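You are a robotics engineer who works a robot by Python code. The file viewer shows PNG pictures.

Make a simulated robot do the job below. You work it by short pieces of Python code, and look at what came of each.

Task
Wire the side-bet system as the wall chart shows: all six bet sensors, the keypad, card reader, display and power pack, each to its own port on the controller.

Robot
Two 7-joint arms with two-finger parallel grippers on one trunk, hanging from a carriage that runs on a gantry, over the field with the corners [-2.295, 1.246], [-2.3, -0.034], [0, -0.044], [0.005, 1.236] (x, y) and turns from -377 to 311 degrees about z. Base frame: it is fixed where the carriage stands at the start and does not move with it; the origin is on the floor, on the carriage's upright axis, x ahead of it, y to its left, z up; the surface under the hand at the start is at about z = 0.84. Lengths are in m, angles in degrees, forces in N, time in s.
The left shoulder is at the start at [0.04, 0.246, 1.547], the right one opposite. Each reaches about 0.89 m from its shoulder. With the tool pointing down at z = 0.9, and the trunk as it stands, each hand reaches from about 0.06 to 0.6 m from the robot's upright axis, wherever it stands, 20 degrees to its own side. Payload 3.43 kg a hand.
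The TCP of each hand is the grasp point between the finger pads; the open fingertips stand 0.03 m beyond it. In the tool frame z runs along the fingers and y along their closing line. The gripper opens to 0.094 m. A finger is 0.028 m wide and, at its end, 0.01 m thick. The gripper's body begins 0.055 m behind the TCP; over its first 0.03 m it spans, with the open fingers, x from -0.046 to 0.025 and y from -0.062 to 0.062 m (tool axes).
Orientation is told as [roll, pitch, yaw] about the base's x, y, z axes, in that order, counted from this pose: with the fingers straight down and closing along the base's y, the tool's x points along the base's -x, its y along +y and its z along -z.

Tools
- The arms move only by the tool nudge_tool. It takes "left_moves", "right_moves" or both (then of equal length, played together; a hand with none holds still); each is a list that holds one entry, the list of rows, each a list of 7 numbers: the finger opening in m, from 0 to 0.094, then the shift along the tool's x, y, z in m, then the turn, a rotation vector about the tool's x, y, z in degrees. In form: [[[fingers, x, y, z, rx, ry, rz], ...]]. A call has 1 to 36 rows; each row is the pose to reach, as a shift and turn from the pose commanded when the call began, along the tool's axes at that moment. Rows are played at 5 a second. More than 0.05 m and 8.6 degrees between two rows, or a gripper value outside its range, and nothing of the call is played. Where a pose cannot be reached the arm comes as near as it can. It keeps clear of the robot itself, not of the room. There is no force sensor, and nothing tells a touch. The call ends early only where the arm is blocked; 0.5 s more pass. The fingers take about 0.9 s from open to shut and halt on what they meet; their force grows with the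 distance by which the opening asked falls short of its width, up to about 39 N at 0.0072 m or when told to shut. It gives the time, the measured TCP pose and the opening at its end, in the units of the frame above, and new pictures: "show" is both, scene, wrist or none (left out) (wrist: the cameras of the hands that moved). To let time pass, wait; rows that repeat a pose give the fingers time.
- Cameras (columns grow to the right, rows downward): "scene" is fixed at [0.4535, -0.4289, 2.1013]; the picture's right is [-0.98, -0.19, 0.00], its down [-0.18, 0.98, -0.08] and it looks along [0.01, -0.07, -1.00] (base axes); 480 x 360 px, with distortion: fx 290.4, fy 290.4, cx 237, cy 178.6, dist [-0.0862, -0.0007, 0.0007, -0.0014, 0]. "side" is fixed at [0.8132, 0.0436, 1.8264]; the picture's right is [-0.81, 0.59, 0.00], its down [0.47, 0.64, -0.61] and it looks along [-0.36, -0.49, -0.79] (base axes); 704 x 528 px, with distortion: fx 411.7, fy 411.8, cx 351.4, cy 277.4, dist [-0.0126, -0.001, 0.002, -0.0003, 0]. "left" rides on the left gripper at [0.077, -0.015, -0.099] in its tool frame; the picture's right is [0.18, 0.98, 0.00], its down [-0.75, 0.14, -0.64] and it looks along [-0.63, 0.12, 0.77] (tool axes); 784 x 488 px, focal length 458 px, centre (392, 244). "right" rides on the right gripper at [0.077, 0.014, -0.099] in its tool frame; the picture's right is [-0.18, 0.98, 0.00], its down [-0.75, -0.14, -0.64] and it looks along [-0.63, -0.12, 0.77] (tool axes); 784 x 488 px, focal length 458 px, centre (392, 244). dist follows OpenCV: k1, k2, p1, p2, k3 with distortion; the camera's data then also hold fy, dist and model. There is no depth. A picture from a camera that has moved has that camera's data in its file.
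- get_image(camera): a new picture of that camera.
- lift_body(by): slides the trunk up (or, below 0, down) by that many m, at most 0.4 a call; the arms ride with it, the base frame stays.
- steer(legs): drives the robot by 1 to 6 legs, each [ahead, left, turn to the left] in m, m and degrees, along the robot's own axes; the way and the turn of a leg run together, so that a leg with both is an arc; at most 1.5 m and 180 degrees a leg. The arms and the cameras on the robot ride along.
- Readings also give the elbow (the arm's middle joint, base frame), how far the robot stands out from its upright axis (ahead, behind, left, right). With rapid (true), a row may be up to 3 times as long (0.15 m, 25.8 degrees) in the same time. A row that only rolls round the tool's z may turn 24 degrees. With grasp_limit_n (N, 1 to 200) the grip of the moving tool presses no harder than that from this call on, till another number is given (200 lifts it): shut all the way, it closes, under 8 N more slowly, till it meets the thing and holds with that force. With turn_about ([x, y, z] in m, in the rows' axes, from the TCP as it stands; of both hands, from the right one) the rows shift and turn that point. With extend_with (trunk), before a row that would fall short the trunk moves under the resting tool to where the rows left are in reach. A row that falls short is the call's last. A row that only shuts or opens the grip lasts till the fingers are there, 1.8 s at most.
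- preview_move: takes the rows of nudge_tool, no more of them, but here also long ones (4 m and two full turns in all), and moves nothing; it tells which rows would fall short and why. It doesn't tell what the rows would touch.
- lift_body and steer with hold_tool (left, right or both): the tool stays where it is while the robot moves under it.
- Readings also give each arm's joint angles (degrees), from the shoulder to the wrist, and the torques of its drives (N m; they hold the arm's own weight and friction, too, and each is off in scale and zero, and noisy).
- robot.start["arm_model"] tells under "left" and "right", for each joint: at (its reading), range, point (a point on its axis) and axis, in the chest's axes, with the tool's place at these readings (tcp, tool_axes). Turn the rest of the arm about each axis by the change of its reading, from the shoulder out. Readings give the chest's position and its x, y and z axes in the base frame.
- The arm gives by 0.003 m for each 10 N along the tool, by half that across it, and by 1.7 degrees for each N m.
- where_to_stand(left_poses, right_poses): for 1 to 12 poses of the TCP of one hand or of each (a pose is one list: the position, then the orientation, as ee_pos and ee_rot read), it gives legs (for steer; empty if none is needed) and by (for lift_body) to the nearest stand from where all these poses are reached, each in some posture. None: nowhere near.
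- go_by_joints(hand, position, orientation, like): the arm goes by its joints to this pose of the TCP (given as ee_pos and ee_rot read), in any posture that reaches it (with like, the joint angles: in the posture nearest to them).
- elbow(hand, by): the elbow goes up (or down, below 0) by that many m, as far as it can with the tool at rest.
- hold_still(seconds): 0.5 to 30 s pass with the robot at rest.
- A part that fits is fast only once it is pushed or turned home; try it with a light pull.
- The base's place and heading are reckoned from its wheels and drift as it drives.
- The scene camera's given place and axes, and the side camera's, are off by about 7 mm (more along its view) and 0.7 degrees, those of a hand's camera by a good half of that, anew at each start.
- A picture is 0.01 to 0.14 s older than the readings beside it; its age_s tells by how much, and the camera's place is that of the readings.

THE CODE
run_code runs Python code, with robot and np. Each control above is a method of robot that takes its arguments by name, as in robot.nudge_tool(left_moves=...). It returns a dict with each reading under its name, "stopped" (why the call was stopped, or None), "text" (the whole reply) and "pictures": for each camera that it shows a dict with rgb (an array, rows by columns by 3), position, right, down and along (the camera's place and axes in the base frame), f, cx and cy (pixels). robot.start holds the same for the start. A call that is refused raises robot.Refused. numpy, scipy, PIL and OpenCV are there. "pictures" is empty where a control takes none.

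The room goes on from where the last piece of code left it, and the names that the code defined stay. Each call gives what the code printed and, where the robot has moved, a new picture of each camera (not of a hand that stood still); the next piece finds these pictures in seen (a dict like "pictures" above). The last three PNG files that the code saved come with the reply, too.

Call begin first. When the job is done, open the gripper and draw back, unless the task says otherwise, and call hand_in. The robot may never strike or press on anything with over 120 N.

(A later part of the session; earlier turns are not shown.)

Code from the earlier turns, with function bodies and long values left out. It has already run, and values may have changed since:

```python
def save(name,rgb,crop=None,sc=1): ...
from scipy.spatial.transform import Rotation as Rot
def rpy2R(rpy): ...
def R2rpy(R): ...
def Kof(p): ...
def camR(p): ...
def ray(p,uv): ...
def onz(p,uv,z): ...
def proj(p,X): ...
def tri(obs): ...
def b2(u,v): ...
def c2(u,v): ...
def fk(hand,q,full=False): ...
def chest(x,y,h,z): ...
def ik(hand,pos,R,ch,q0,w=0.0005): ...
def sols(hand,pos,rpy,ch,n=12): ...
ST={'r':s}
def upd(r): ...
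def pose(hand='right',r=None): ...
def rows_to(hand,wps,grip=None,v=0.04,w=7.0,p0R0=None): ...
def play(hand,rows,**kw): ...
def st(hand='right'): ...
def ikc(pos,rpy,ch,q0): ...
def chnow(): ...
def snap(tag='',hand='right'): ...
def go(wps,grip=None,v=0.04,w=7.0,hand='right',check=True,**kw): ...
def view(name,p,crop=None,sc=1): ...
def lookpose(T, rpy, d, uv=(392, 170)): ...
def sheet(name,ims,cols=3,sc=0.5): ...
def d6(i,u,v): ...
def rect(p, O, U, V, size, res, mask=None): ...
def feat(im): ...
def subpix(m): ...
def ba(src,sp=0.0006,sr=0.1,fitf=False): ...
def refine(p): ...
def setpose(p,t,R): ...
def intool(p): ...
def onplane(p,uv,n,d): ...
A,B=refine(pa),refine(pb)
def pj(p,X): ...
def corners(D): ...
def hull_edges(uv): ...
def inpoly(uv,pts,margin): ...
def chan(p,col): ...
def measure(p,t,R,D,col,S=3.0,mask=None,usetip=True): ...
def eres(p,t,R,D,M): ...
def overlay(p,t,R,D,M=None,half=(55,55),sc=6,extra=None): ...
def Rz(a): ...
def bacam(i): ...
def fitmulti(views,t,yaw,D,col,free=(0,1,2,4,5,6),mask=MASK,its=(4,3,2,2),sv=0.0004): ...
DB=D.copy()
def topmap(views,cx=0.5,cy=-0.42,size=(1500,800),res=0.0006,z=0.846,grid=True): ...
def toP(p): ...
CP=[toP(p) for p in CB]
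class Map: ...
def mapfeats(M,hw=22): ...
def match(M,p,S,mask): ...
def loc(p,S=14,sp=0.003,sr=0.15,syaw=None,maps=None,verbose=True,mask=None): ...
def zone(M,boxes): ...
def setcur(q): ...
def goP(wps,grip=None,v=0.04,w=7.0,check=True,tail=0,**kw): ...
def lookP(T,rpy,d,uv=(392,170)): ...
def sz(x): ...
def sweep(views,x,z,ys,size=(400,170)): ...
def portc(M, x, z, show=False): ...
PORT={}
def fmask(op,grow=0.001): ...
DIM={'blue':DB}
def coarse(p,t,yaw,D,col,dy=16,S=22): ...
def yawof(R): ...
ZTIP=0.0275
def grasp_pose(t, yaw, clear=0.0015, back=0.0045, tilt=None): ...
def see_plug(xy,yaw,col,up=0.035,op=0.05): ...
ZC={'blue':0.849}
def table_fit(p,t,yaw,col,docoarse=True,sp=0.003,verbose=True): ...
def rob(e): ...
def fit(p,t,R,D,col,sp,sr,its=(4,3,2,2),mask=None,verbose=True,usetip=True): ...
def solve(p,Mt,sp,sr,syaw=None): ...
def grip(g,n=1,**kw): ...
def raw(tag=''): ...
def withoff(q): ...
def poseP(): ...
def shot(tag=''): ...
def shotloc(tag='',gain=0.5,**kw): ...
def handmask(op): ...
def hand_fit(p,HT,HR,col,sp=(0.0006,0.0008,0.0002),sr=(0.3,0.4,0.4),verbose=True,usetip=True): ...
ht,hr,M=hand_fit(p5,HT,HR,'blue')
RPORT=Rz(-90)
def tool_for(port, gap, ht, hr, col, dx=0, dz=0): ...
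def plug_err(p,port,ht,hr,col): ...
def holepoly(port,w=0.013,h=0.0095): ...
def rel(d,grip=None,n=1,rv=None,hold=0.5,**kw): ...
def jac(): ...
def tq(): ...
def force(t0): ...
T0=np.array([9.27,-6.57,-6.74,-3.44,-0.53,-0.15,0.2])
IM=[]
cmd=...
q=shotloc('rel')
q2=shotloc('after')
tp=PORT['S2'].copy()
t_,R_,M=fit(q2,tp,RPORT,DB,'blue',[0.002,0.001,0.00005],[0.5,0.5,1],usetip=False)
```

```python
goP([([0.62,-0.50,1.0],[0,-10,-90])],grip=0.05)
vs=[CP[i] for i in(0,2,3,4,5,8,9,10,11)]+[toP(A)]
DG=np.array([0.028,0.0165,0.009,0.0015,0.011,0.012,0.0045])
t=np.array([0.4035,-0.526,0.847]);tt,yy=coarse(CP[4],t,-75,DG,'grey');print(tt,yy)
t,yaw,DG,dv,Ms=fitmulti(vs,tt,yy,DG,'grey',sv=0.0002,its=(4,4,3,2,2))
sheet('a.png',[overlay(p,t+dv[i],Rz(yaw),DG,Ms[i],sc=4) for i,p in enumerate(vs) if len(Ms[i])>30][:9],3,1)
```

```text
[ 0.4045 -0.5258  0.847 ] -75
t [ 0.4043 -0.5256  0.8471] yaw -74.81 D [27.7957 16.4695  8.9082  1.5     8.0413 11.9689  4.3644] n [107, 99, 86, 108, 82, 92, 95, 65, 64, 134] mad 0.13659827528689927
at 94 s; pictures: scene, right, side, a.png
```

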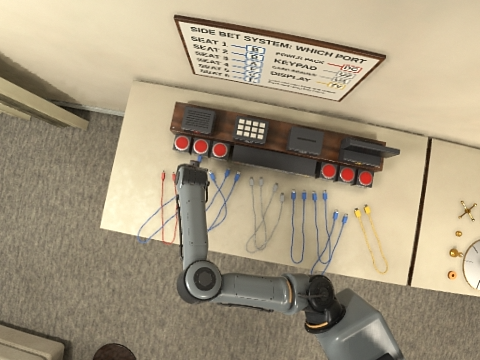

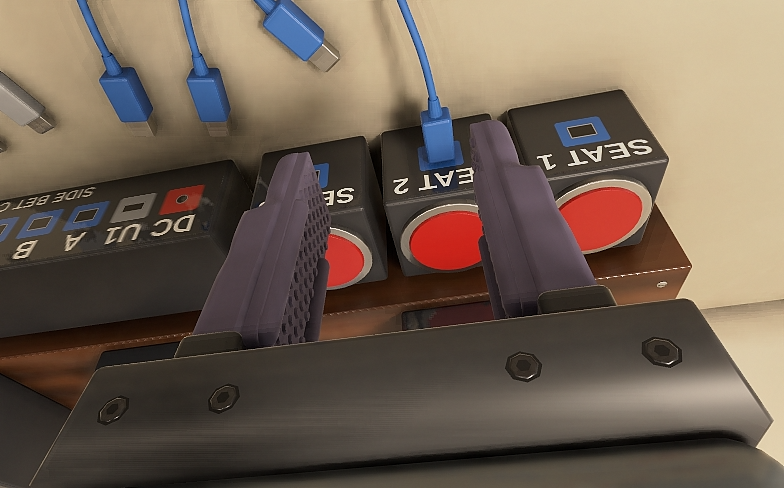

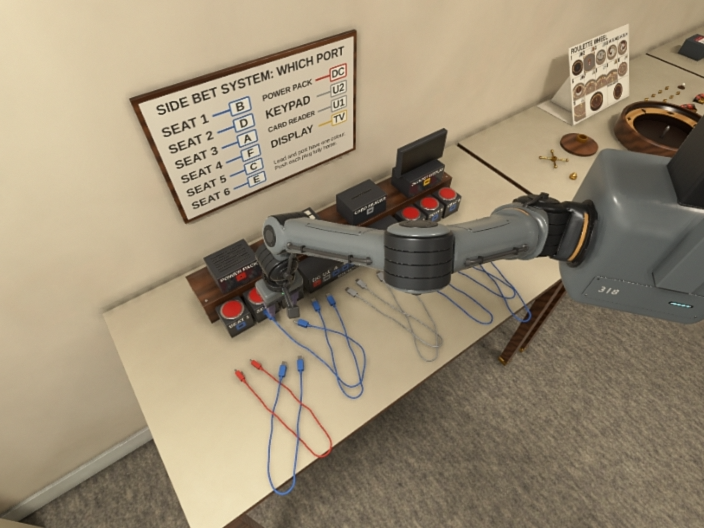

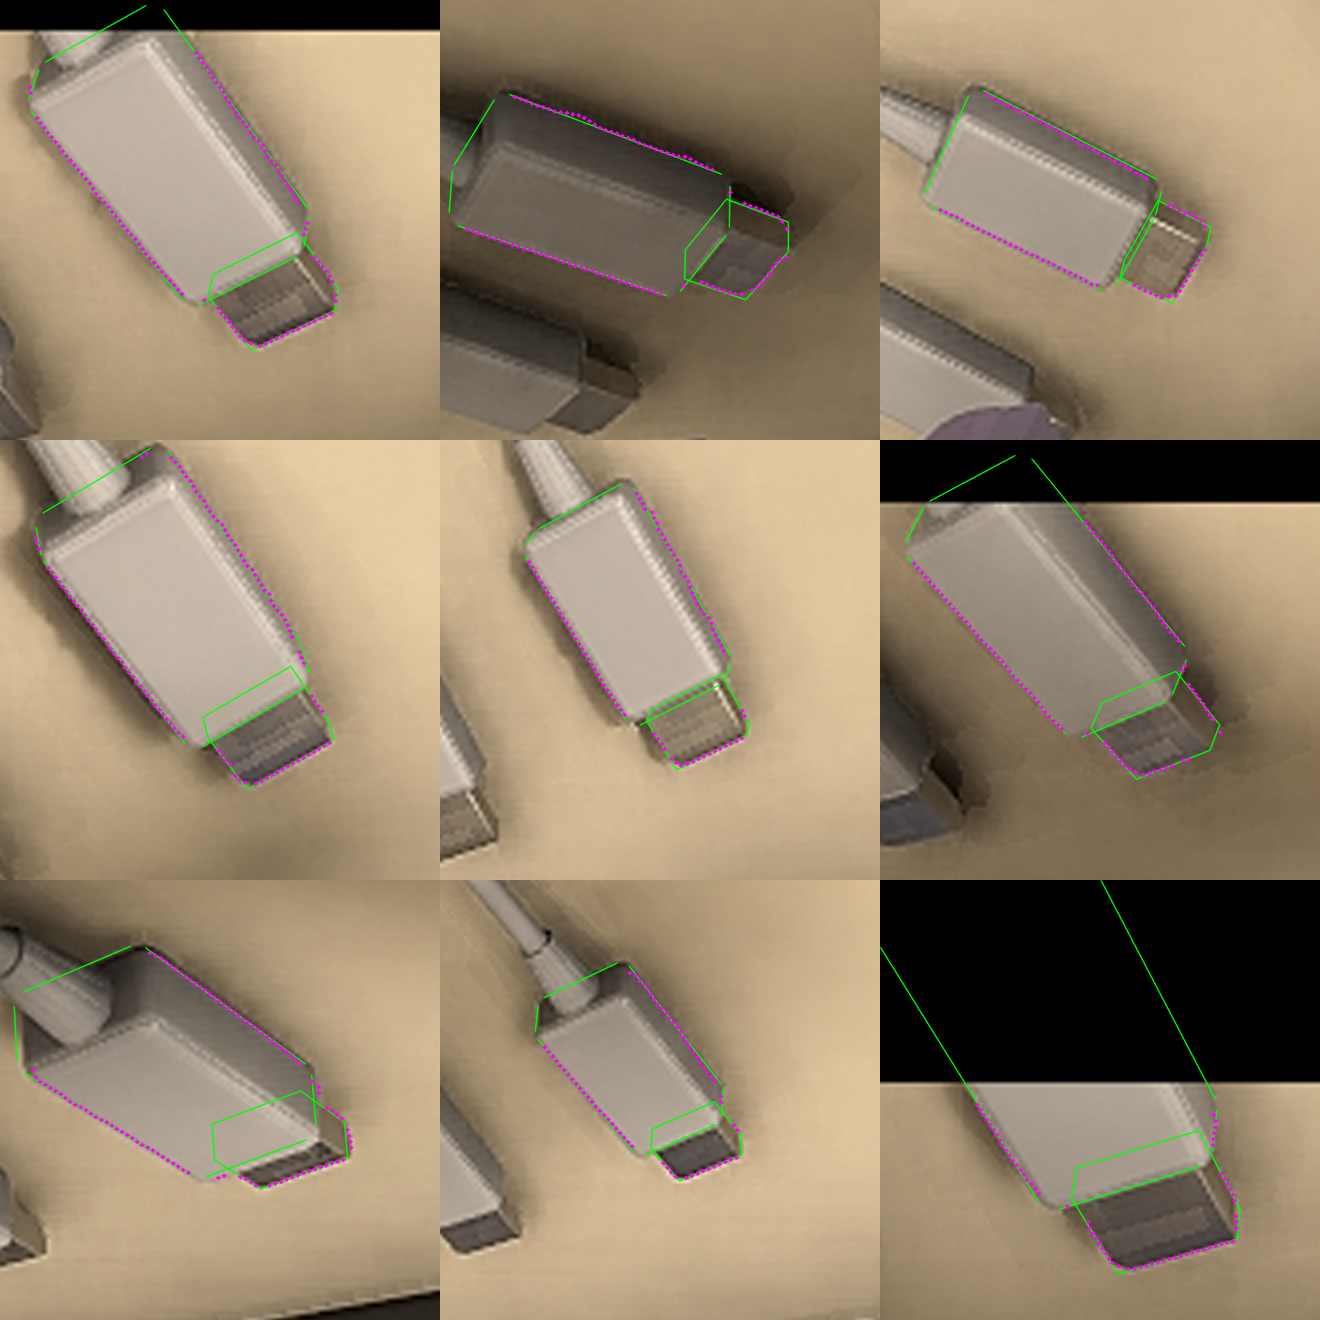

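```python
DIM['grey']=DG;ZC['grey']=0.8471;ZT=0.842
TL={'blue':10.,'grey':6.,'red':8.,'yellow':6.}
HOLE={'blue':(0.013,0.0095),'grey':(0.013,0.006),'red':(0.0065,0.0065),'yellow':(0.015,0.006)}
G={}
def travel(hp,R,op=None,zmin=0.96,v=0.04):
    cur=poseP()[0];wps=[(hp,R)]
    if np.linalg.norm((cur-hp)[:2])>0.03:
        zz=max(hp[2]+0.015,zmin);wps=[([*cur[:2],max(zz,cur[2])],None),([*hp[:2],zz],R),(hp,R)]
    goP(wps,grip=op,v=v)
def hover(col,xy,yaw,up=0.04,op=0.05,tilt=None,dy=16):
    tilt=TL[col] if tilt is None else tilt
    t=np.array([*xy,ZC[col]]);pos,R=grasp_pose(t,yaw,tilt=tilt);travel(pos+[0,0,up],R,op);upd(robot.hold_still(seconds=0.5))
    p=shotloc('hover');t,yaw,M=table_fit(p,t,yaw,col);print('plug',t,round(yaw,1))
    G.update(col=col,t=t,yaw=yaw,tilt=tilt,ph=p)
    save('a.png',overlay(p,t,Rz(yaw),DIM[col],M,half=(110,80),sc=4,extra=footprint(t,yaw,0.03,tilt)))
def footprint(t,yaw,op,tilt):
    pos,R=grasp_pose(t,yaw,tilt=tilt)
    return [pos+np.array([[a*0.0135,sg*(op/2+b),ZTIP] for a,b in((1,0),(1,0.009),(-1,0.009),(-1,0))])@R.T for sg in(-1,1)]
def descend(op=0.03,clear=0.0012,side=0.0,back=0.0045):
    col,t,yaw,tilt=G['col'],G['t'],G['yaw'],G['tilt'];sv=Rz(yaw)[:,1]*side
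    pos,R=grasp_pose(t,yaw,clear,back,tilt);goP([(pos+sv+[0,0,0.018],R)],grip=op,tail=2);upd(robot.hold_still(seconds=0.5))
    p=shotloc('mid',verbose=False);t,yaw,M=table_fit(p,t,yaw,col,False)
    for k in range(3):
        pos,R=grasp_pose(t,yaw,clear,back,tilt);pos=pos+sv;err=pos-p['tcp']
        if k>0 and np.abs(err).max()<0.0009: break
        goP([(pos,R)],v=0.007);upd(robot.hold_still(seconds=0.5));p=shotloc('down',verbose=False);t,yaw,M=table_fit(p,t,yaw,col,False)
    print('down: off by mm',np.round((p['tcp']-grasp_pose(t,yaw,clear,back,tilt)[0])*1e3,2),'plug moved',np.round((t-G['t'])*1e3,1),round(yaw-G['yaw'],1))
    G.update(ht=p['R'].T@(t-p['tcp']),hr=p['R'].T@Rz(yaw),pd=p,im0=overlay(p,t,Rz(yaw),DIM[col],M,half=(60,70),sc=5))
def bright(im,k=1.5): return np.clip(im*k,0,255).astype(np.uint8)
def close_lift(up=0.03):
    col=G['col'];grip(0.0,grasp_limit_n=12);grip(0.0,3,grasp_limit_n=200);print('opening',ST['r']['right_opening'])
    rel([0,0,up],n=3);p=shotloc('lift')
    ht=G['ht'].copy();ht[1]=-0.0005;hr=G['hr'];tl=np.arctan2(hr[2,0],-hr[0,0]);hr=Rot.from_euler('y',tl).as_matrix()@np.diag([-1.,1,-1])
    ht,hr,M=hand_fit(p,ht,hr,col,sp=(0.0006,0.0004,0.0002),sr=(0.2,0.4,0.2));print('in hand',ht,'pitch',np.degrees(tl).round(2))
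    G.update(ht=ht,hr=hr,pl=p)
    sheet('a.png',[G['im0'],overlay(intool(p),ht,hr,DIM[col],M,half=(60,70),sc=5)],2,1)
def perr(q): return plug_err(q,G['port'],G['ht'],G['hr'],G['col'])
def pim(q,sc=4): return bright(overlay(q,q['tcp']+q['R']@G['ht'],q['R']@G['hr'],DIM[G['col']],None,half=(40,70),sc=sc,extra=holepoly(G['port'],*HOLE[G['col']])))
def carry(port,lift=0.02,ylane=None,v=0.025,gap=0.016):
    G['port']=port;pos,R=tool_for(port,gap,G['ht'],G['hr'],G['col']);cur=poseP()[0];zz=max(pos[2]+lift,cur[2])
    yl=max(pos[1]+0.004,cur[1]) if ylane is None else ylane
    goP([([cur[0],max(cur[1],min(yl,pos[1]+0.004)),zz],None),([pos[0],yl,zz],R),([pos[0],pos[1],zz],R),(pos,R)],v=v,w=6);upd(robot.hold_still(seconds=0.5))
def align(gap=0.004,dx=0,dz=0):
    for k in range(5):
        q=shotloc('al',verbose=(k==0));e,a=perr(q);print('align',np.round(e,2),np.round(a,2),q['located'])
        if not q['located']: raise RuntimeError('not located')
        if k>0 and abs(e[0]-dx*1e3)<0.3 and abs(e[2]-dz*1e3)<0.3 and abs(e[1]-gap*1e3)<1.2 and np.abs(a).max()<0.6: break
        if k==4: break
        pos,R=tool_for(G['port'],gap,G['ht'],G['hr'],G['col'],dx,dz);goP([(pos,R if np.abs(a).max()>0.35 else None)] if np.abs(a).max()>0.35 else [(q['tcp']+(np.array([dx,gap,dz])-e*1e-3),None)],v=0.006,check=False);upd(robot.hold_still(seconds=0.5))
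    hand_fit(q,G['ht'],G['hr'],G['col'])
    G.update(cmd=e.copy(),T0=tq(),e=e,ims=[pim(q)],aim=(dx,dz))
def step(d):
    rel(np.array(d)*1e-3,n=2);G['cmd']=G['cmd']+d;q=shotloc('in',verbose=False,gain=0.2);e,a=perr(q);F=force(G['T0']);G.update(e=e,q=q,F=F)
    print('cmd',np.round(G['cmd'],1),'seen',np.round(e,2),np.round(a,2),'F',np.round(F,1),'' if q['located'] else 'NOT LOCATED');return q,e,F
def push(fmax=17):
    l=DIM[G['col']][4]*1e3;e=G['e'];prev=e[1];ok=False
    for k in range(14):
        d=np.array([0,-3.,0])
        if e[1]>0.8: d[0]=-(e[0]-G['aim'][0]*1e3)*0.7;d[2]=-(e[2]-G['aim'][1]*1e3)*0.7
        q,e,F=step(d);lag=e[1]-G['cmd'][1]
        if k%2==1: G['ims'].append(pim(q))
        if e[1]<-(l-1.2) and prev-e[1]<0.25 and lag>6.5: ok=True;break
        if e[1]>-1.5 and lag>5.5: print('STUCK AT THE MOUTH');break
        if F[1]<-fmax or lag>13: print('FORCE LIMIT');break
        prev=e[1]
    G['ims'].append(pim(q));sheet('b.png',G['ims'],5,1);return ok
DONE={}
def release(op=0.0235):
    depth=G['e'][1];q,e,F=step([0,G['e'][1]-G['cmd'][1]+2.3,0])
    if e[1]-depth>0.4: print('IT CAME BACK');return False
    step([0,-2.0,0]);grip(op);rel([0,0.002,0.02],n=3,hold=0);rel([0,0.004,0.02],n=2);q=shotloc('after');col=G['col'];tp=PORT[G['port']]
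    save('c.png',bright(overlay(q,tp,RPORT,DIM[col],half=(80,70),sc=5),1.3));DONE[G['port']]=depth;return True
hover('grey',(0.4043,-0.5256),-74.8)
```

```text
loc n 96 med px 0.11 d mm [-0.03 -0.45 -0.45] deg [ 0.24 -0.01  0.05] sd mm [0.04 0.03 0.06]
fit n 114 mad 0.16 d mm [ 0.22 -0.38 -0.  ] deg [-0.   0.  -0.7]
plug [ 0.4039 -0.5254  0.8471] -75.5
at 97 s; pictures: scene, right, side, a.png
```

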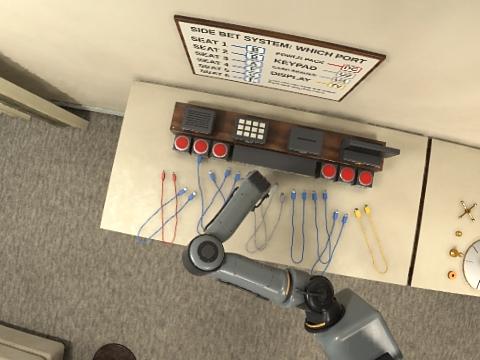

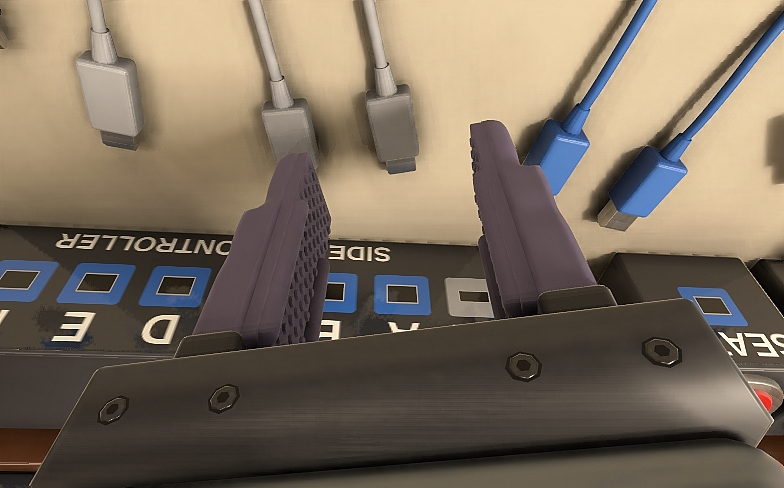

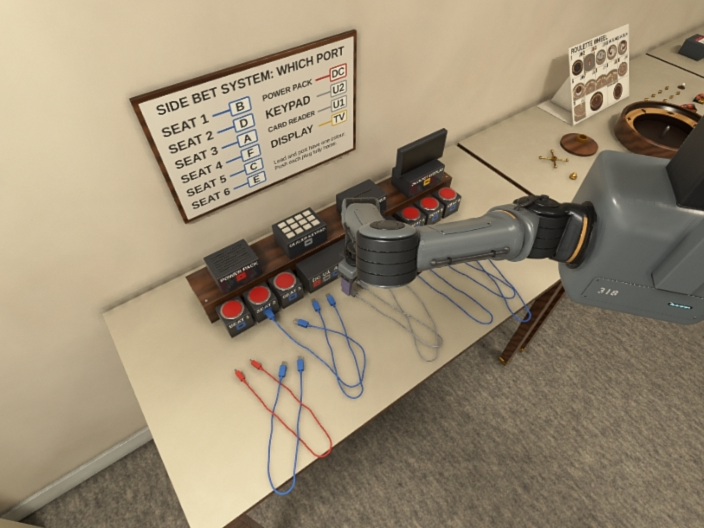

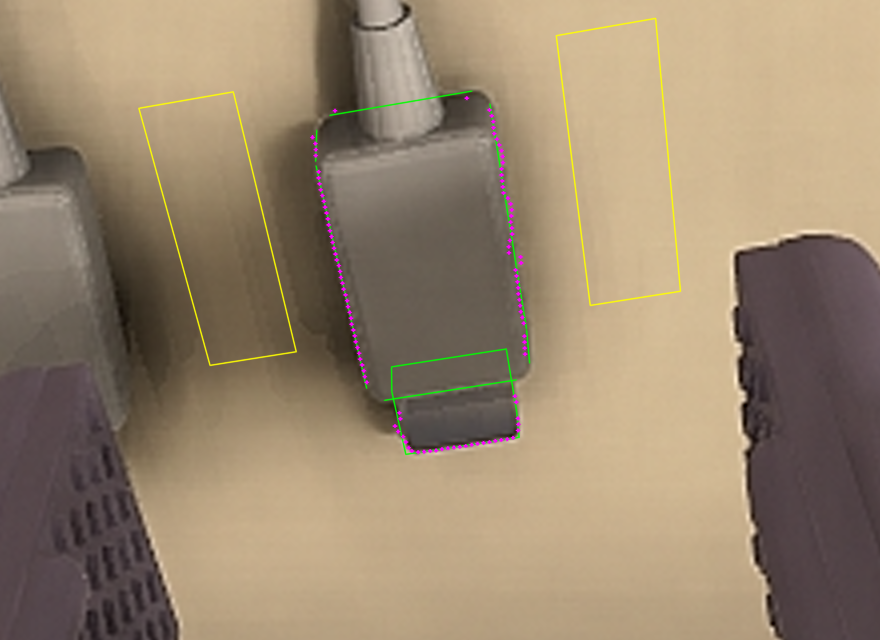

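```python
descend();close_lift();st()
```

```text
fit n 117 mad 0.38 d mm [-0.18  0.2   0.  ] deg [0.  0.  0.1]
fit n 114 mad 0.44 d mm [-0.36  0.07  0.  ] deg [0.  0.  0.4]
fit n 124 mad 0.45 d mm [-0.02  0.16  0.  ] deg [ 0.   0.  -0.4]
down: off by mm [-0.26  0.48 -0.25] plug moved [0.3 0.6 0. ] 0.1
opening 0.0157
loc n 77 med px 0.09 d mm [ 0.2  -0.23 -0.71] deg [-0.01  0.   -0.07] sd mm [0.05 0.04 0.06]
fit n 38 mad 0.20 d mm [ 0.07 -0.11  0.01] deg [0. 0. 0.]
in hand [-0.0186 -0.0006  0.0268] pitch 6.17
right t 104.3 pos [0.3978, -0.5063, 0.9003] rot [0.1, -5.4, -75.3] open 0.0157 q [111.1, 45.2, 103.2, 121.2, 54.7, -5.5, -139.1] base [0.0033, -0.0339, 39.7] chest [0.0001, -0.0363, 1.2457]
at 104 s; pictures: scene, right, side, a.png
```

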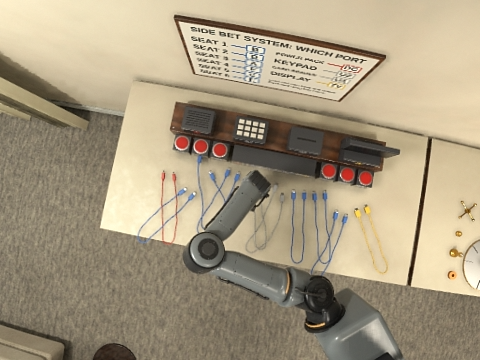

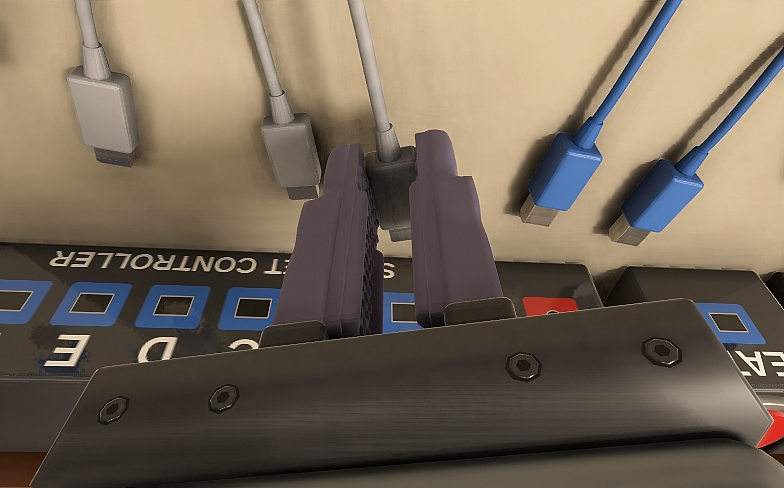

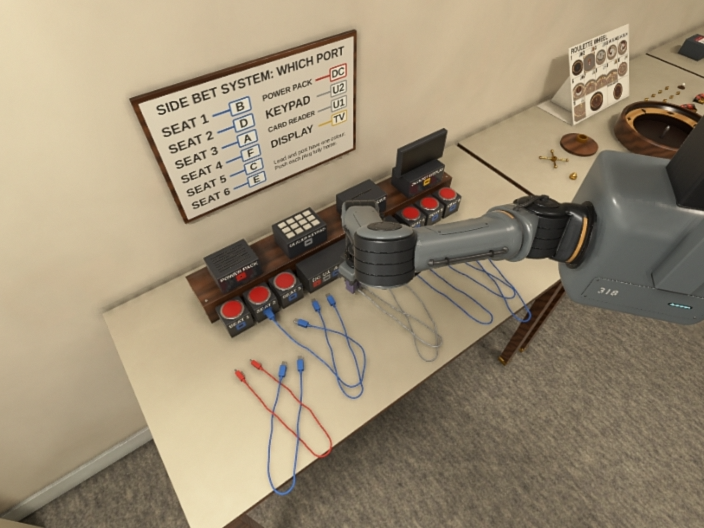

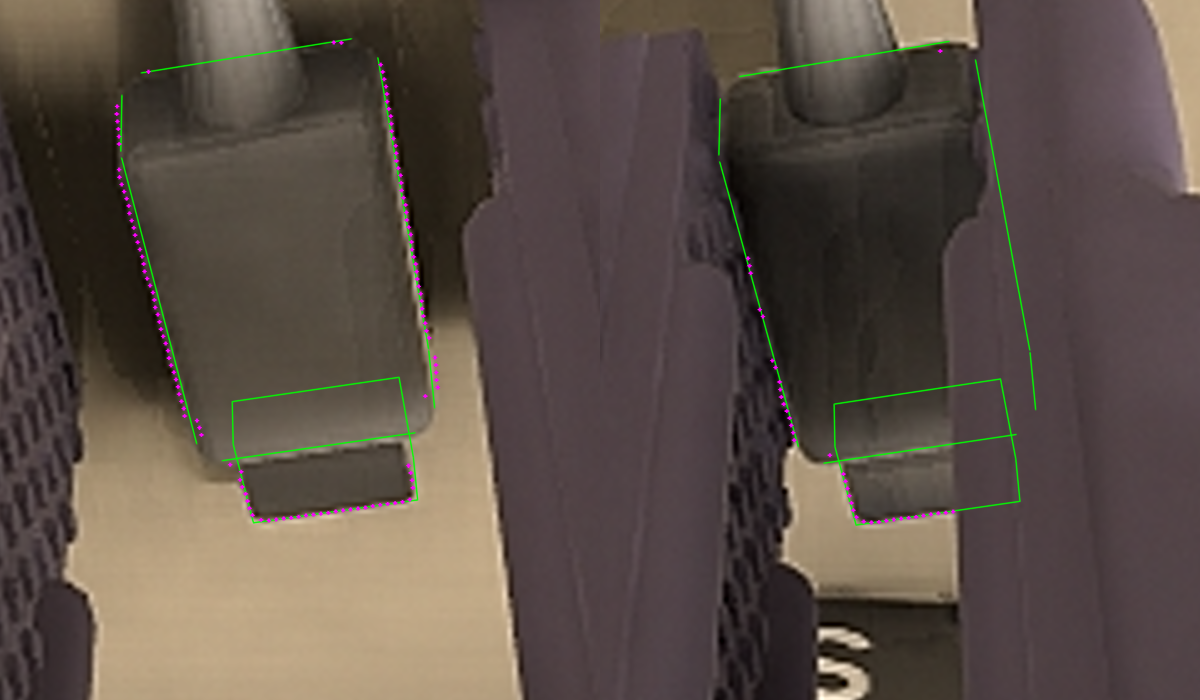

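```python
carry('U1',lift=0.005);align();ok=push();print(ok)
```

```text
loc n 118 med px 0.07 d mm [0.35 0.11 0.05] deg [ 0.1  -0.12  0.07] sd mm [0.03 0.02 0.03]
align [-1.07 17.59  1.5 ] [-0.17 -0.01 -0.21] True
align [-0.75  2.96  0.32] [-0.16 -0.02 -0.21] True
align [ 0.28  3.82 -0.48] [-0.16 -0.02 -0.21] True
align [ 0.22  3.85 -0.52] [-0.16 -0.02 -0.21] True
align [0.21 3.89 0.42] [-0.15 -0.02 -0.21] True
fit n 42 mad 0.21 d mm [ 0.16 -0.06  0.01] deg [ 0.  0. -0.]
cmd [0.1 0.9 0.1] seen [-0.04  1.13  0.25] [-0.04  0.   -0.23] F [ 0.2 -0.3  2.2] 
cmd [ 0.1 -2.1 -0.1] seen [ 0.03 -0.31  0.27] [ 0.15  0.   -0.24] F [ 0.4 -2.5  2. ] 
cmd [ 0.1 -5.1 -0.1] seen [ 0.14 -1.75  0.22] [ 0.17 -0.08 -0.18] F [-0.1 -4.6 -0.2] 
cmd [ 0.1 -8.1 -0.1] seen [ 0.21 -2.91  0.18] [ 0.36 -0.01 -0.26] F [ 0.8 -7.9 -2.4] 
cmd [  0.1 -11.1  -0.1] seen [ 0.2  -6.43  0.21] [ 0.32 -0.06 -0.2 ] F [ 0.4 -7.2 -1.7] 
cmd [  0.1 -14.1  -0.1] seen [ 0.19 -7.59  0.2 ] [ 0.4   0.01 -0.23] F [ 1.4 -8.5 -2.4] 
cmd [  0.1 -17.1  -0.1] seen [ 0.2  -7.62  0.18] [ 0.85  0.11 -0.24] F [  2.7 -13.   -2.7] 
True
at 119 s; pictures: scene, right, side, b.png
```

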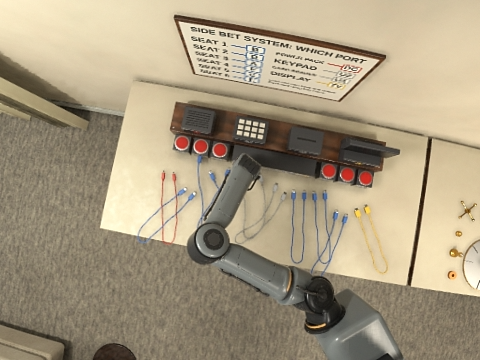

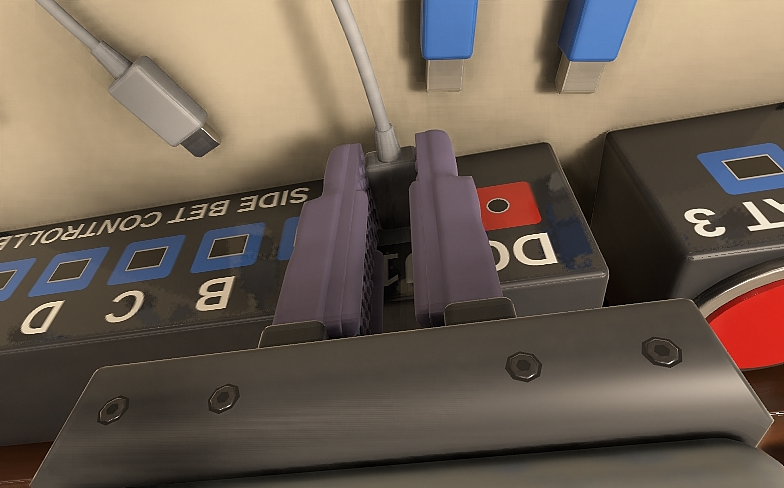

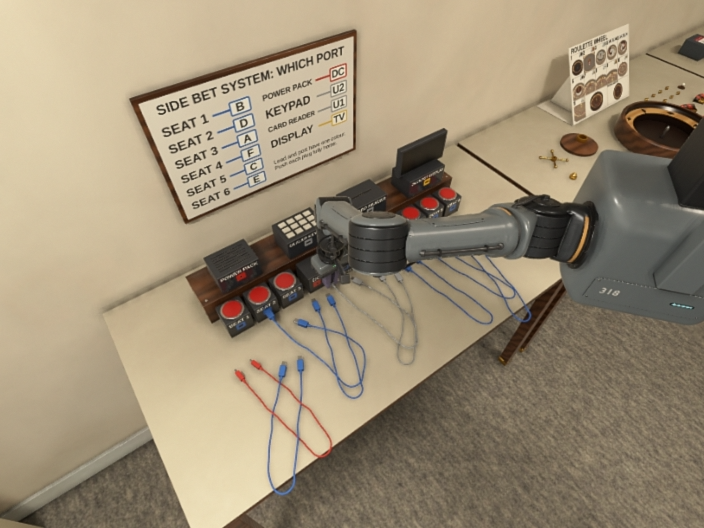

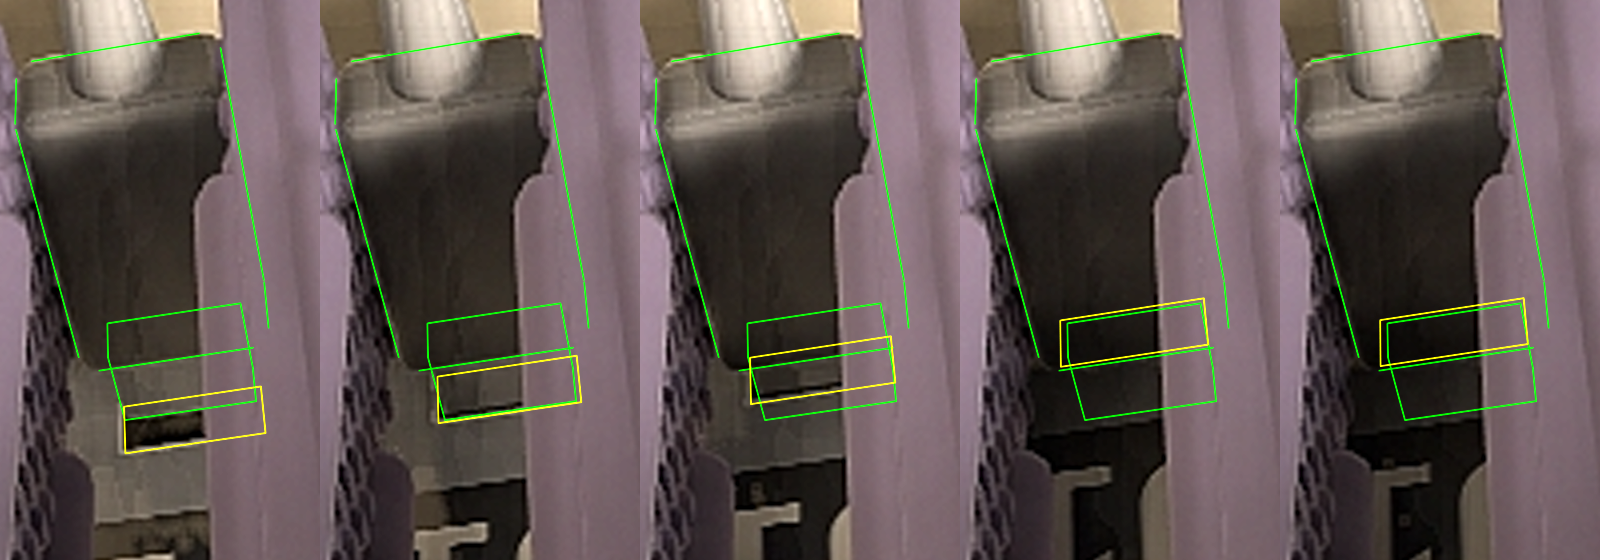

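```python
print(release());hover('blue',(0.4655,-0.538),-99,up=0.055)
```

```text
cmd [ 0.1 -5.3 -0.1] seen [ 0.17 -7.54  0.33] [-0.4  -0.15 -0.09] F [-2.2  5.4  5.7] 
cmd [ 0.1 -7.3 -0.1] seen [ 0.16 -7.52  0.28] [-0.27 -0.04 -0.18] F [-0.7  2.4  1.5] 
loc n 174 med px 0.07 d mm [ 0.25  0.63 -0.48] deg [-0.05 -0.   -0.05] sd mm [0.02 0.03 0.02]
True
loc n 157 med px 0.06 d mm [ 0.73 -1.21 -0.18] deg [-0.   -0.04  0.04] sd mm [0.02 0.03 0.04]
fit n 141 mad 0.17 d mm [ 0.58  0.05 -0.  ] deg [-0.  -0.  -0.7]
plug [ 0.4647 -0.5356  0.849 ] -99.7
at 127 s; pictures: scene, right, side, c.png, a.png
```

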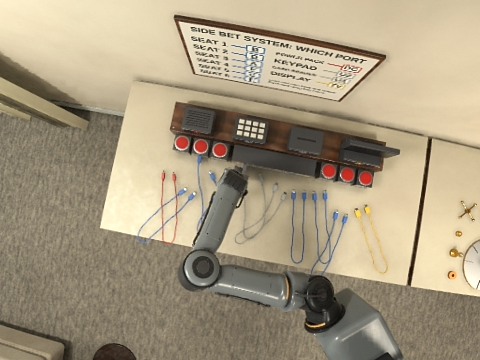

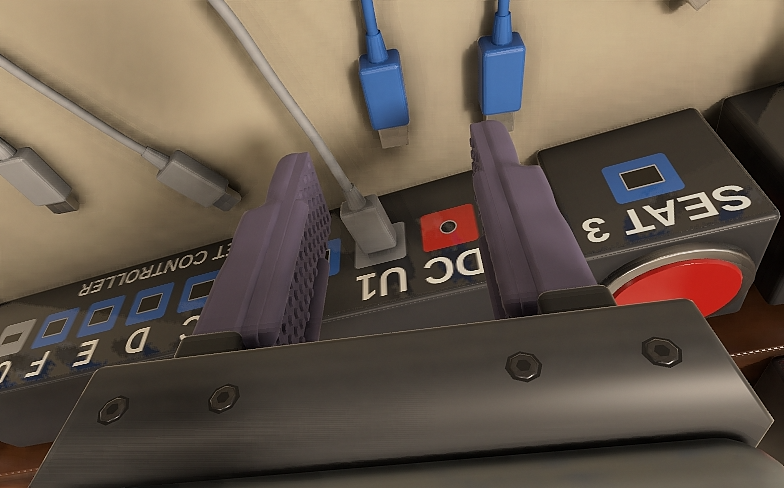

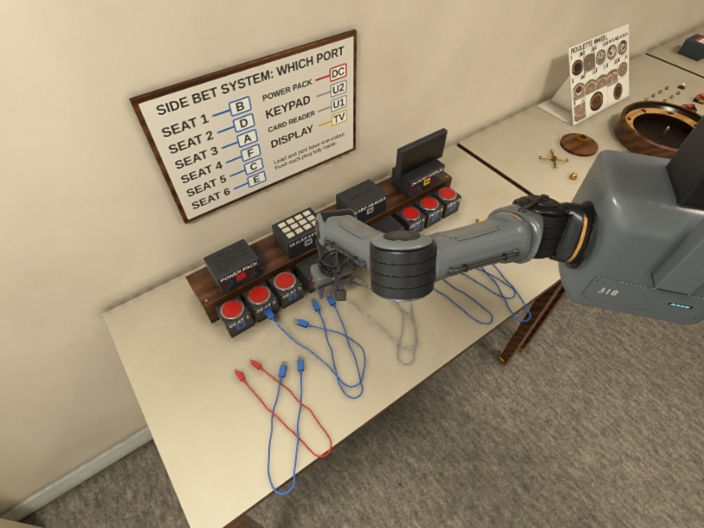

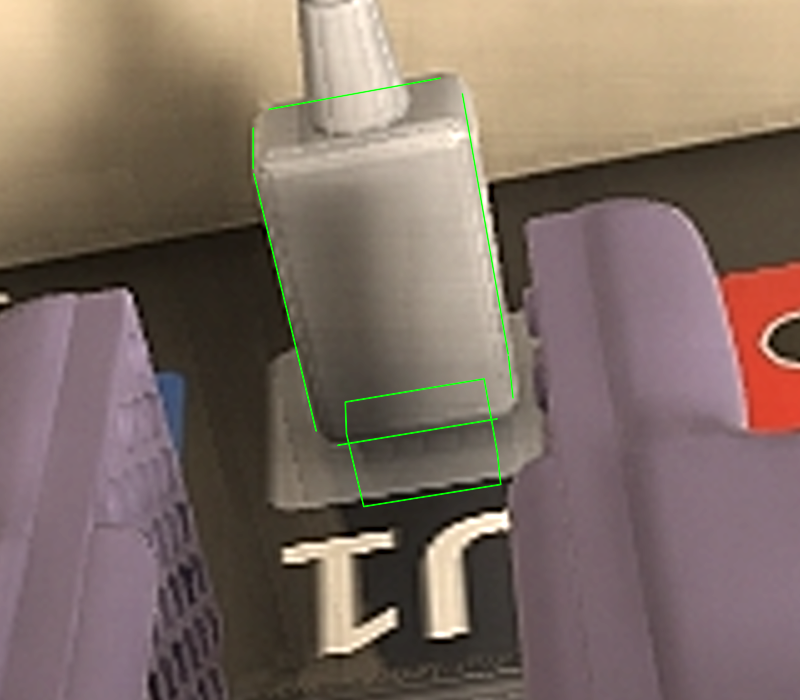

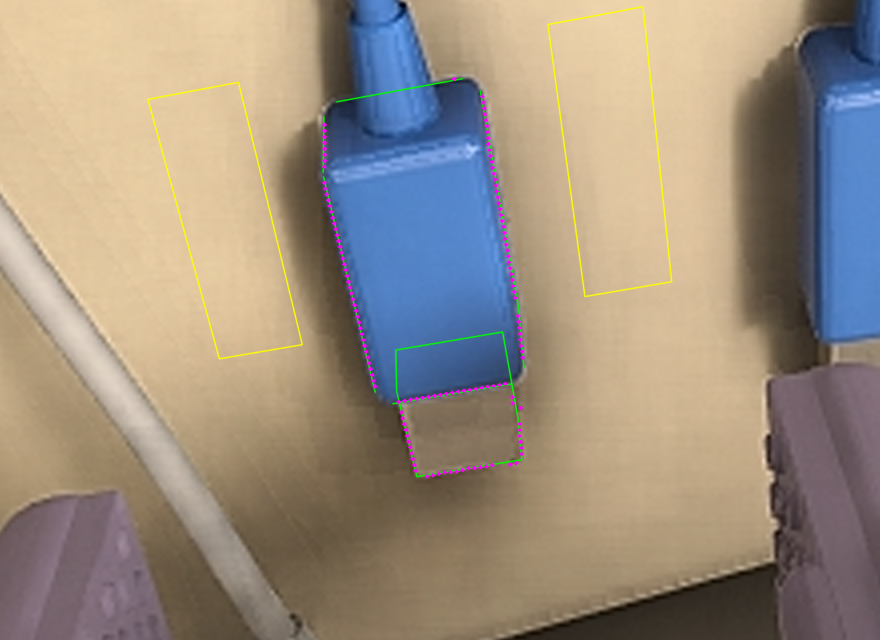

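```python
p=G['ph']
def guess(p,uv_front,uv_back,z=0.851):
    a=onz(p,uv_front,z);b=onz(p,uv_back,z);return a[:2],np.degrees(np.arctan2(a[1]-b[1],a[0]-b[0]))
xy,yw=guess(p,(220,197),(165,168));print(xy,yw)
t,yw,M=table_fit(p,xy,yw,'grey');print(t,yw)
print(guess(p,(52,198),(10,163)))
save('a.png',overlay(p,t,Rz(yw),DG,M,half=(150,100),sc=3,extra=footprint(t,yw,0.028,6)))
print(footprint(t,yw,0.028,6))
```

```text
[ 0.3729 -0.5465] -63.56073910689977
fit n 100 mad 0.11 d mm [0.8  0.16 0.  ] deg [-0.   0.   0.9]
[ 0.3703 -0.5482  0.8471] -66.63436122761712
(array([ 0.2989, -0.5183]), np.float64(-93.41402738738711))
[array([[ 0.345 , -0.525 ,  0.8435],
       [ 0.3368, -0.5285,  0.8435],
       [ 0.3474, -0.5532,  0.8463],
       [ 0.3557, -0.5496,  0.8463]]), array([[ 0.3707, -0.5138,  0.8435],
       [ 0.379 , -0.5103,  0.8435],
       [ 0.3897, -0.5349,  0.8463],
       [ 0.3814, -0.5385,  0.8463]])]
at 127 s; pictures: a.png
```

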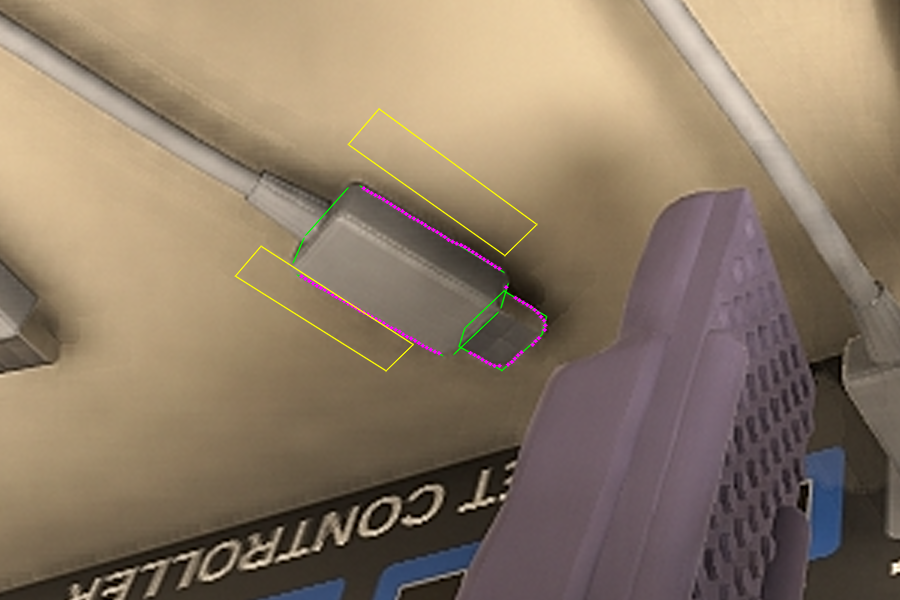

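```python
descend(op=0.025,side=0.0015);close_lift(0.045);st()
```

```text
fit n 147 mad 0.12 d mm [-0.14  0.01 -0.  ] deg [-0.   0.  -1.8]
fit n 130 mad 0.18 d mm [-0.03  1.22 -0.  ] deg [-0. -0.  1.]
fit n 133 mad 0.20 d mm [ 0.01 -0.12 -0.  ] deg [-0. -0.  0.]
fit n 133 mad 0.19 d mm [ 0.    0.16 -0.  ] deg [-0.  -0.   0.1]
down: off by mm [ 1.04 -1.04  1.93] plug moved [ 1.3 -0.1 -0. ] -0.7
opening 0.0163
loc n 126 med px 0.05 d mm [-0.14  0.52  0.06] deg [0.02 0.05 0.03] sd mm [0.03 0.04 0.05]
fit n 75 mad 0.27 d mm [0.23 0.11 0.01] deg [ 0.  -0.   0.1]
in hand [-0.0172 -0.0004  0.029 ] pitch 10.0
right t 139.3 pos [0.4736, -0.5131, 0.9111] rot [0.6, -9.6, -100.8] open 0.0152 q [111.0, 38.0, 106.5, 112.6, 47.2, 2.3, -99.8] base [0.0033, -0.034, 39.7] chest [0.0008, -0.0352, 1.2473]
at 139 s; pictures: scene, right, side, a.png
```

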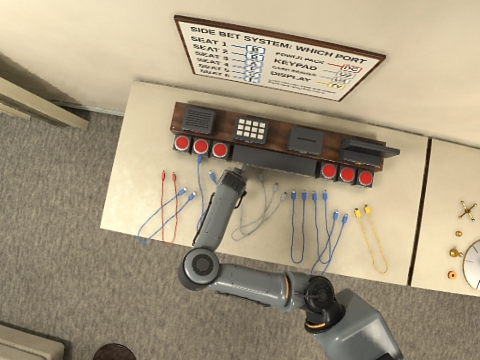

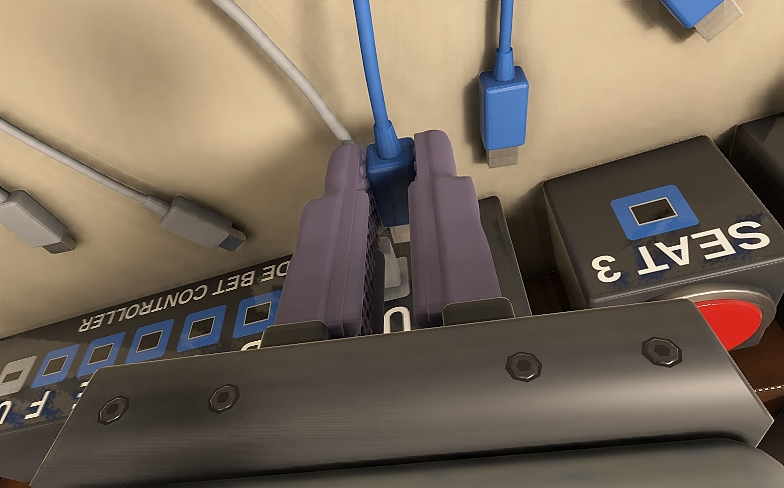

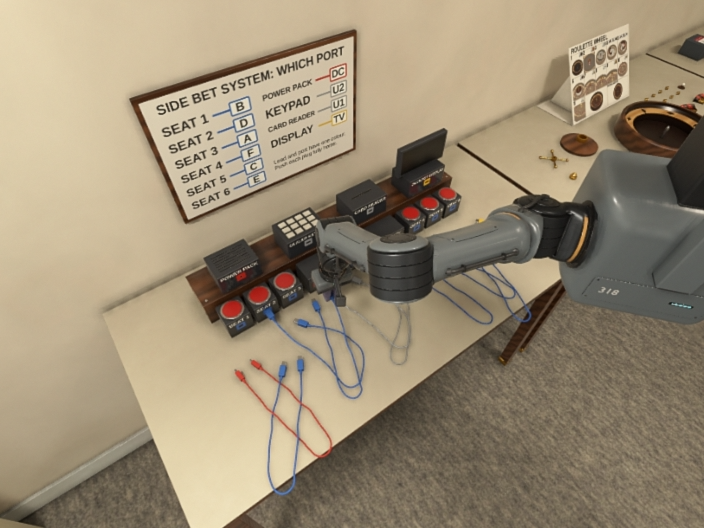

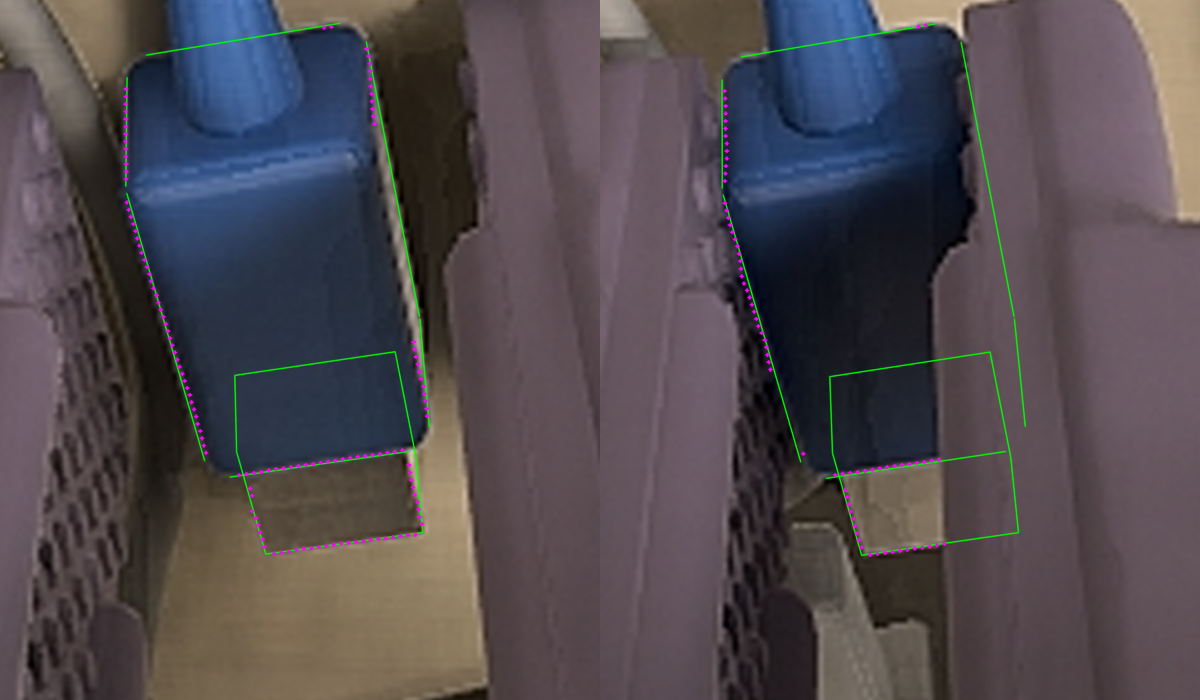

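```python
def descend(op=0.03,clear=0.0012,side=0.0,back=0.0045):
    col,t,yaw,tilt=G['col'],G['t'],G['yaw'],G['tilt'];sv=Rz(yaw)[:,1]*side
    pos,R=grasp_pose(t,yaw,clear,back,tilt);goP([(pos+sv+[0,0,0.018],R)],grip=op,tail=2);upd(robot.hold_still(seconds=0.5))
    p=shotloc('mid',verbose=False);t,yaw,M=table_fit(p,t,yaw,col,False)
    for k in range(2):
        pos,R=grasp_pose(t,yaw,clear,back,tilt);pos=pos+sv;err=pos-p['tcp']
        if k>0 and np.abs(err).max()<0.0011: break
        if k>0: pos[2]=p['tcp'][2]+max(err[2],-0.001);print('correcting',np.round(err*1e3,1))
        goP([(pos,R)],v=0.007);upd(robot.hold_still(seconds=0.5));p=shotloc('down',verbose=False);t,yaw,M=table_fit(p,t,yaw,col,False)
    print('down: off by mm',np.round((p['tcp']-sv-grasp_pose(t,yaw,clear,back,tilt)[0])*1e3,2),'plug moved',np.round((t-G['t'])*1e3,1),round(yaw-G['yaw'],1),p['located'])
    G.update(ht=p['R'].T@(t-p['tcp']),hr=p['R'].T@Rz(yaw),pd=p,im0=overlay(p,t,Rz(yaw),DIM[col],M,half=(60,70),sc=5))
carry('A',lift=0.022);align();ok=push();print(ok)
```

```text
STOPPED: stopped in row 6 (right hand): the arm was blocked; the commanded pose is now the measured one
clock: 140.8
left_ee_pos: [0.0687, 0.3665, 1.0371]
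left_ee_rot: [0.1, -0.1, 71.1]
left_opening: 0.0941
left_joint angles: [118.4, 62.5, -109.0, 143.8, -83.7, 12.8, -158.6]
left_joint torques: [11.01, -4.68, 7.16, -1.99, 0.07, 0.07, 0.13]
left_elbow: [-0.1841, 0.5069, 1.3269]
right_ee_pos: [0.4095, -0.5209, 0.926]
right_ee_rot: [0.3, -10.2, -90.2]
right_opening: 0.0149
right_joint angles: [110.6, 40.9, 100.9, 121.3, 52.6, -4.5, -121.1]
right_joint torques: [5.83, -5.71, -7.32, -1.06, -0.37, -0.25, 0.19]
right_elbow: [0.5135, -0.2452, 1.3274]
right joints allow a turn about the tool's z of: [310.0, -50.0]
trunk travel left (down, up): [-0.403, 0.378]
robot x, y, heading: [0.0033, -0.0339, 39.7]
stands out: [0.356, 0.094, 0.604, 0.677]
chest position: [-0.0003, -0.0367, 1.2494]
chest axes: [[0.772, 0.6356, -0.0002], [-0.6356, 0.772, -0.0001], [0.0001, 0.0002, 1.0]]
stopped in row 6 (right hand): the arm was blocked; the commanded pose is now the measured one
loc n 149 med px 0.07 d mm [ 0.59  0.42 -0.57] deg [ 0.02  0.   -0.02] sd mm [0.03 0.03 0.04]
align [ 0.74 26.24 24.45] [-0.12 -0.28  0.18] True
align [0.1  3.88 0.31] [-0.11 -0.29  0.18] True
align [0.18 3.98 0.31] [-0.1  -0.29  0.18] True
align [-1.03  4.79 -0.77] [-0.1  -0.28  0.18] True
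align [0.3  4.04 0.19] [-0.1  -0.29  0.18] True
fit n 36 mad 0.35 d mm [-0.33  0.28 -0.08] deg [ 0.1  0.1 -0.2]
cmd [0.1 1.  0.1] seen [-0.49  1.95 -0.06] [-0.09 -0.29  0.17] F [0.1 0.1 0.6] 
cmd [ 0.4 -2.   0.1] seen [ 0.13 -0.87  0.55] [-0.01 -0.21  0.09] F [ 1.  -3.2 -3.1] 
cmd [ 0.4 -5.   0.1] seen [ 0.03 -2.55  0.54] [ 0.12 -0.24  0.13] F [ 0.8 -5.1 -4.5] 
cmd [ 0.4 -8.   0.1] seen [ 0.07 -5.04  0.6 ] [ 0.33 -0.24  0.13] F [ 1.2 -6.  -2.1] 
cmd [  0.4 -11.    0.1] seen [ 0.25 -6.46  0.54] [ 0.37 -0.08 -0.05] F [ 3.4 -9.8 -6. ] 
cmd [  0.4 -14.    0.1] seen [ 0.17 -9.71  0.54] [ 0.36 -0.25  0.08] F [ 1.5 -9.  -5.6] 
cmd [  0.4 -17.    0.1] seen [  0.17 -11.08   0.51] [ 0.46 -0.22  0.01] F [  2.  -10.8  -5.7] 
cmd [  0.4 -20.    0.1] seen [  0.19 -11.13   0.46] [ 0.8  -0.14 -0.03] F [  3.3 -15.8  -8.3] 
True
at 155 s; pictures: scene, right, side, b.png
```

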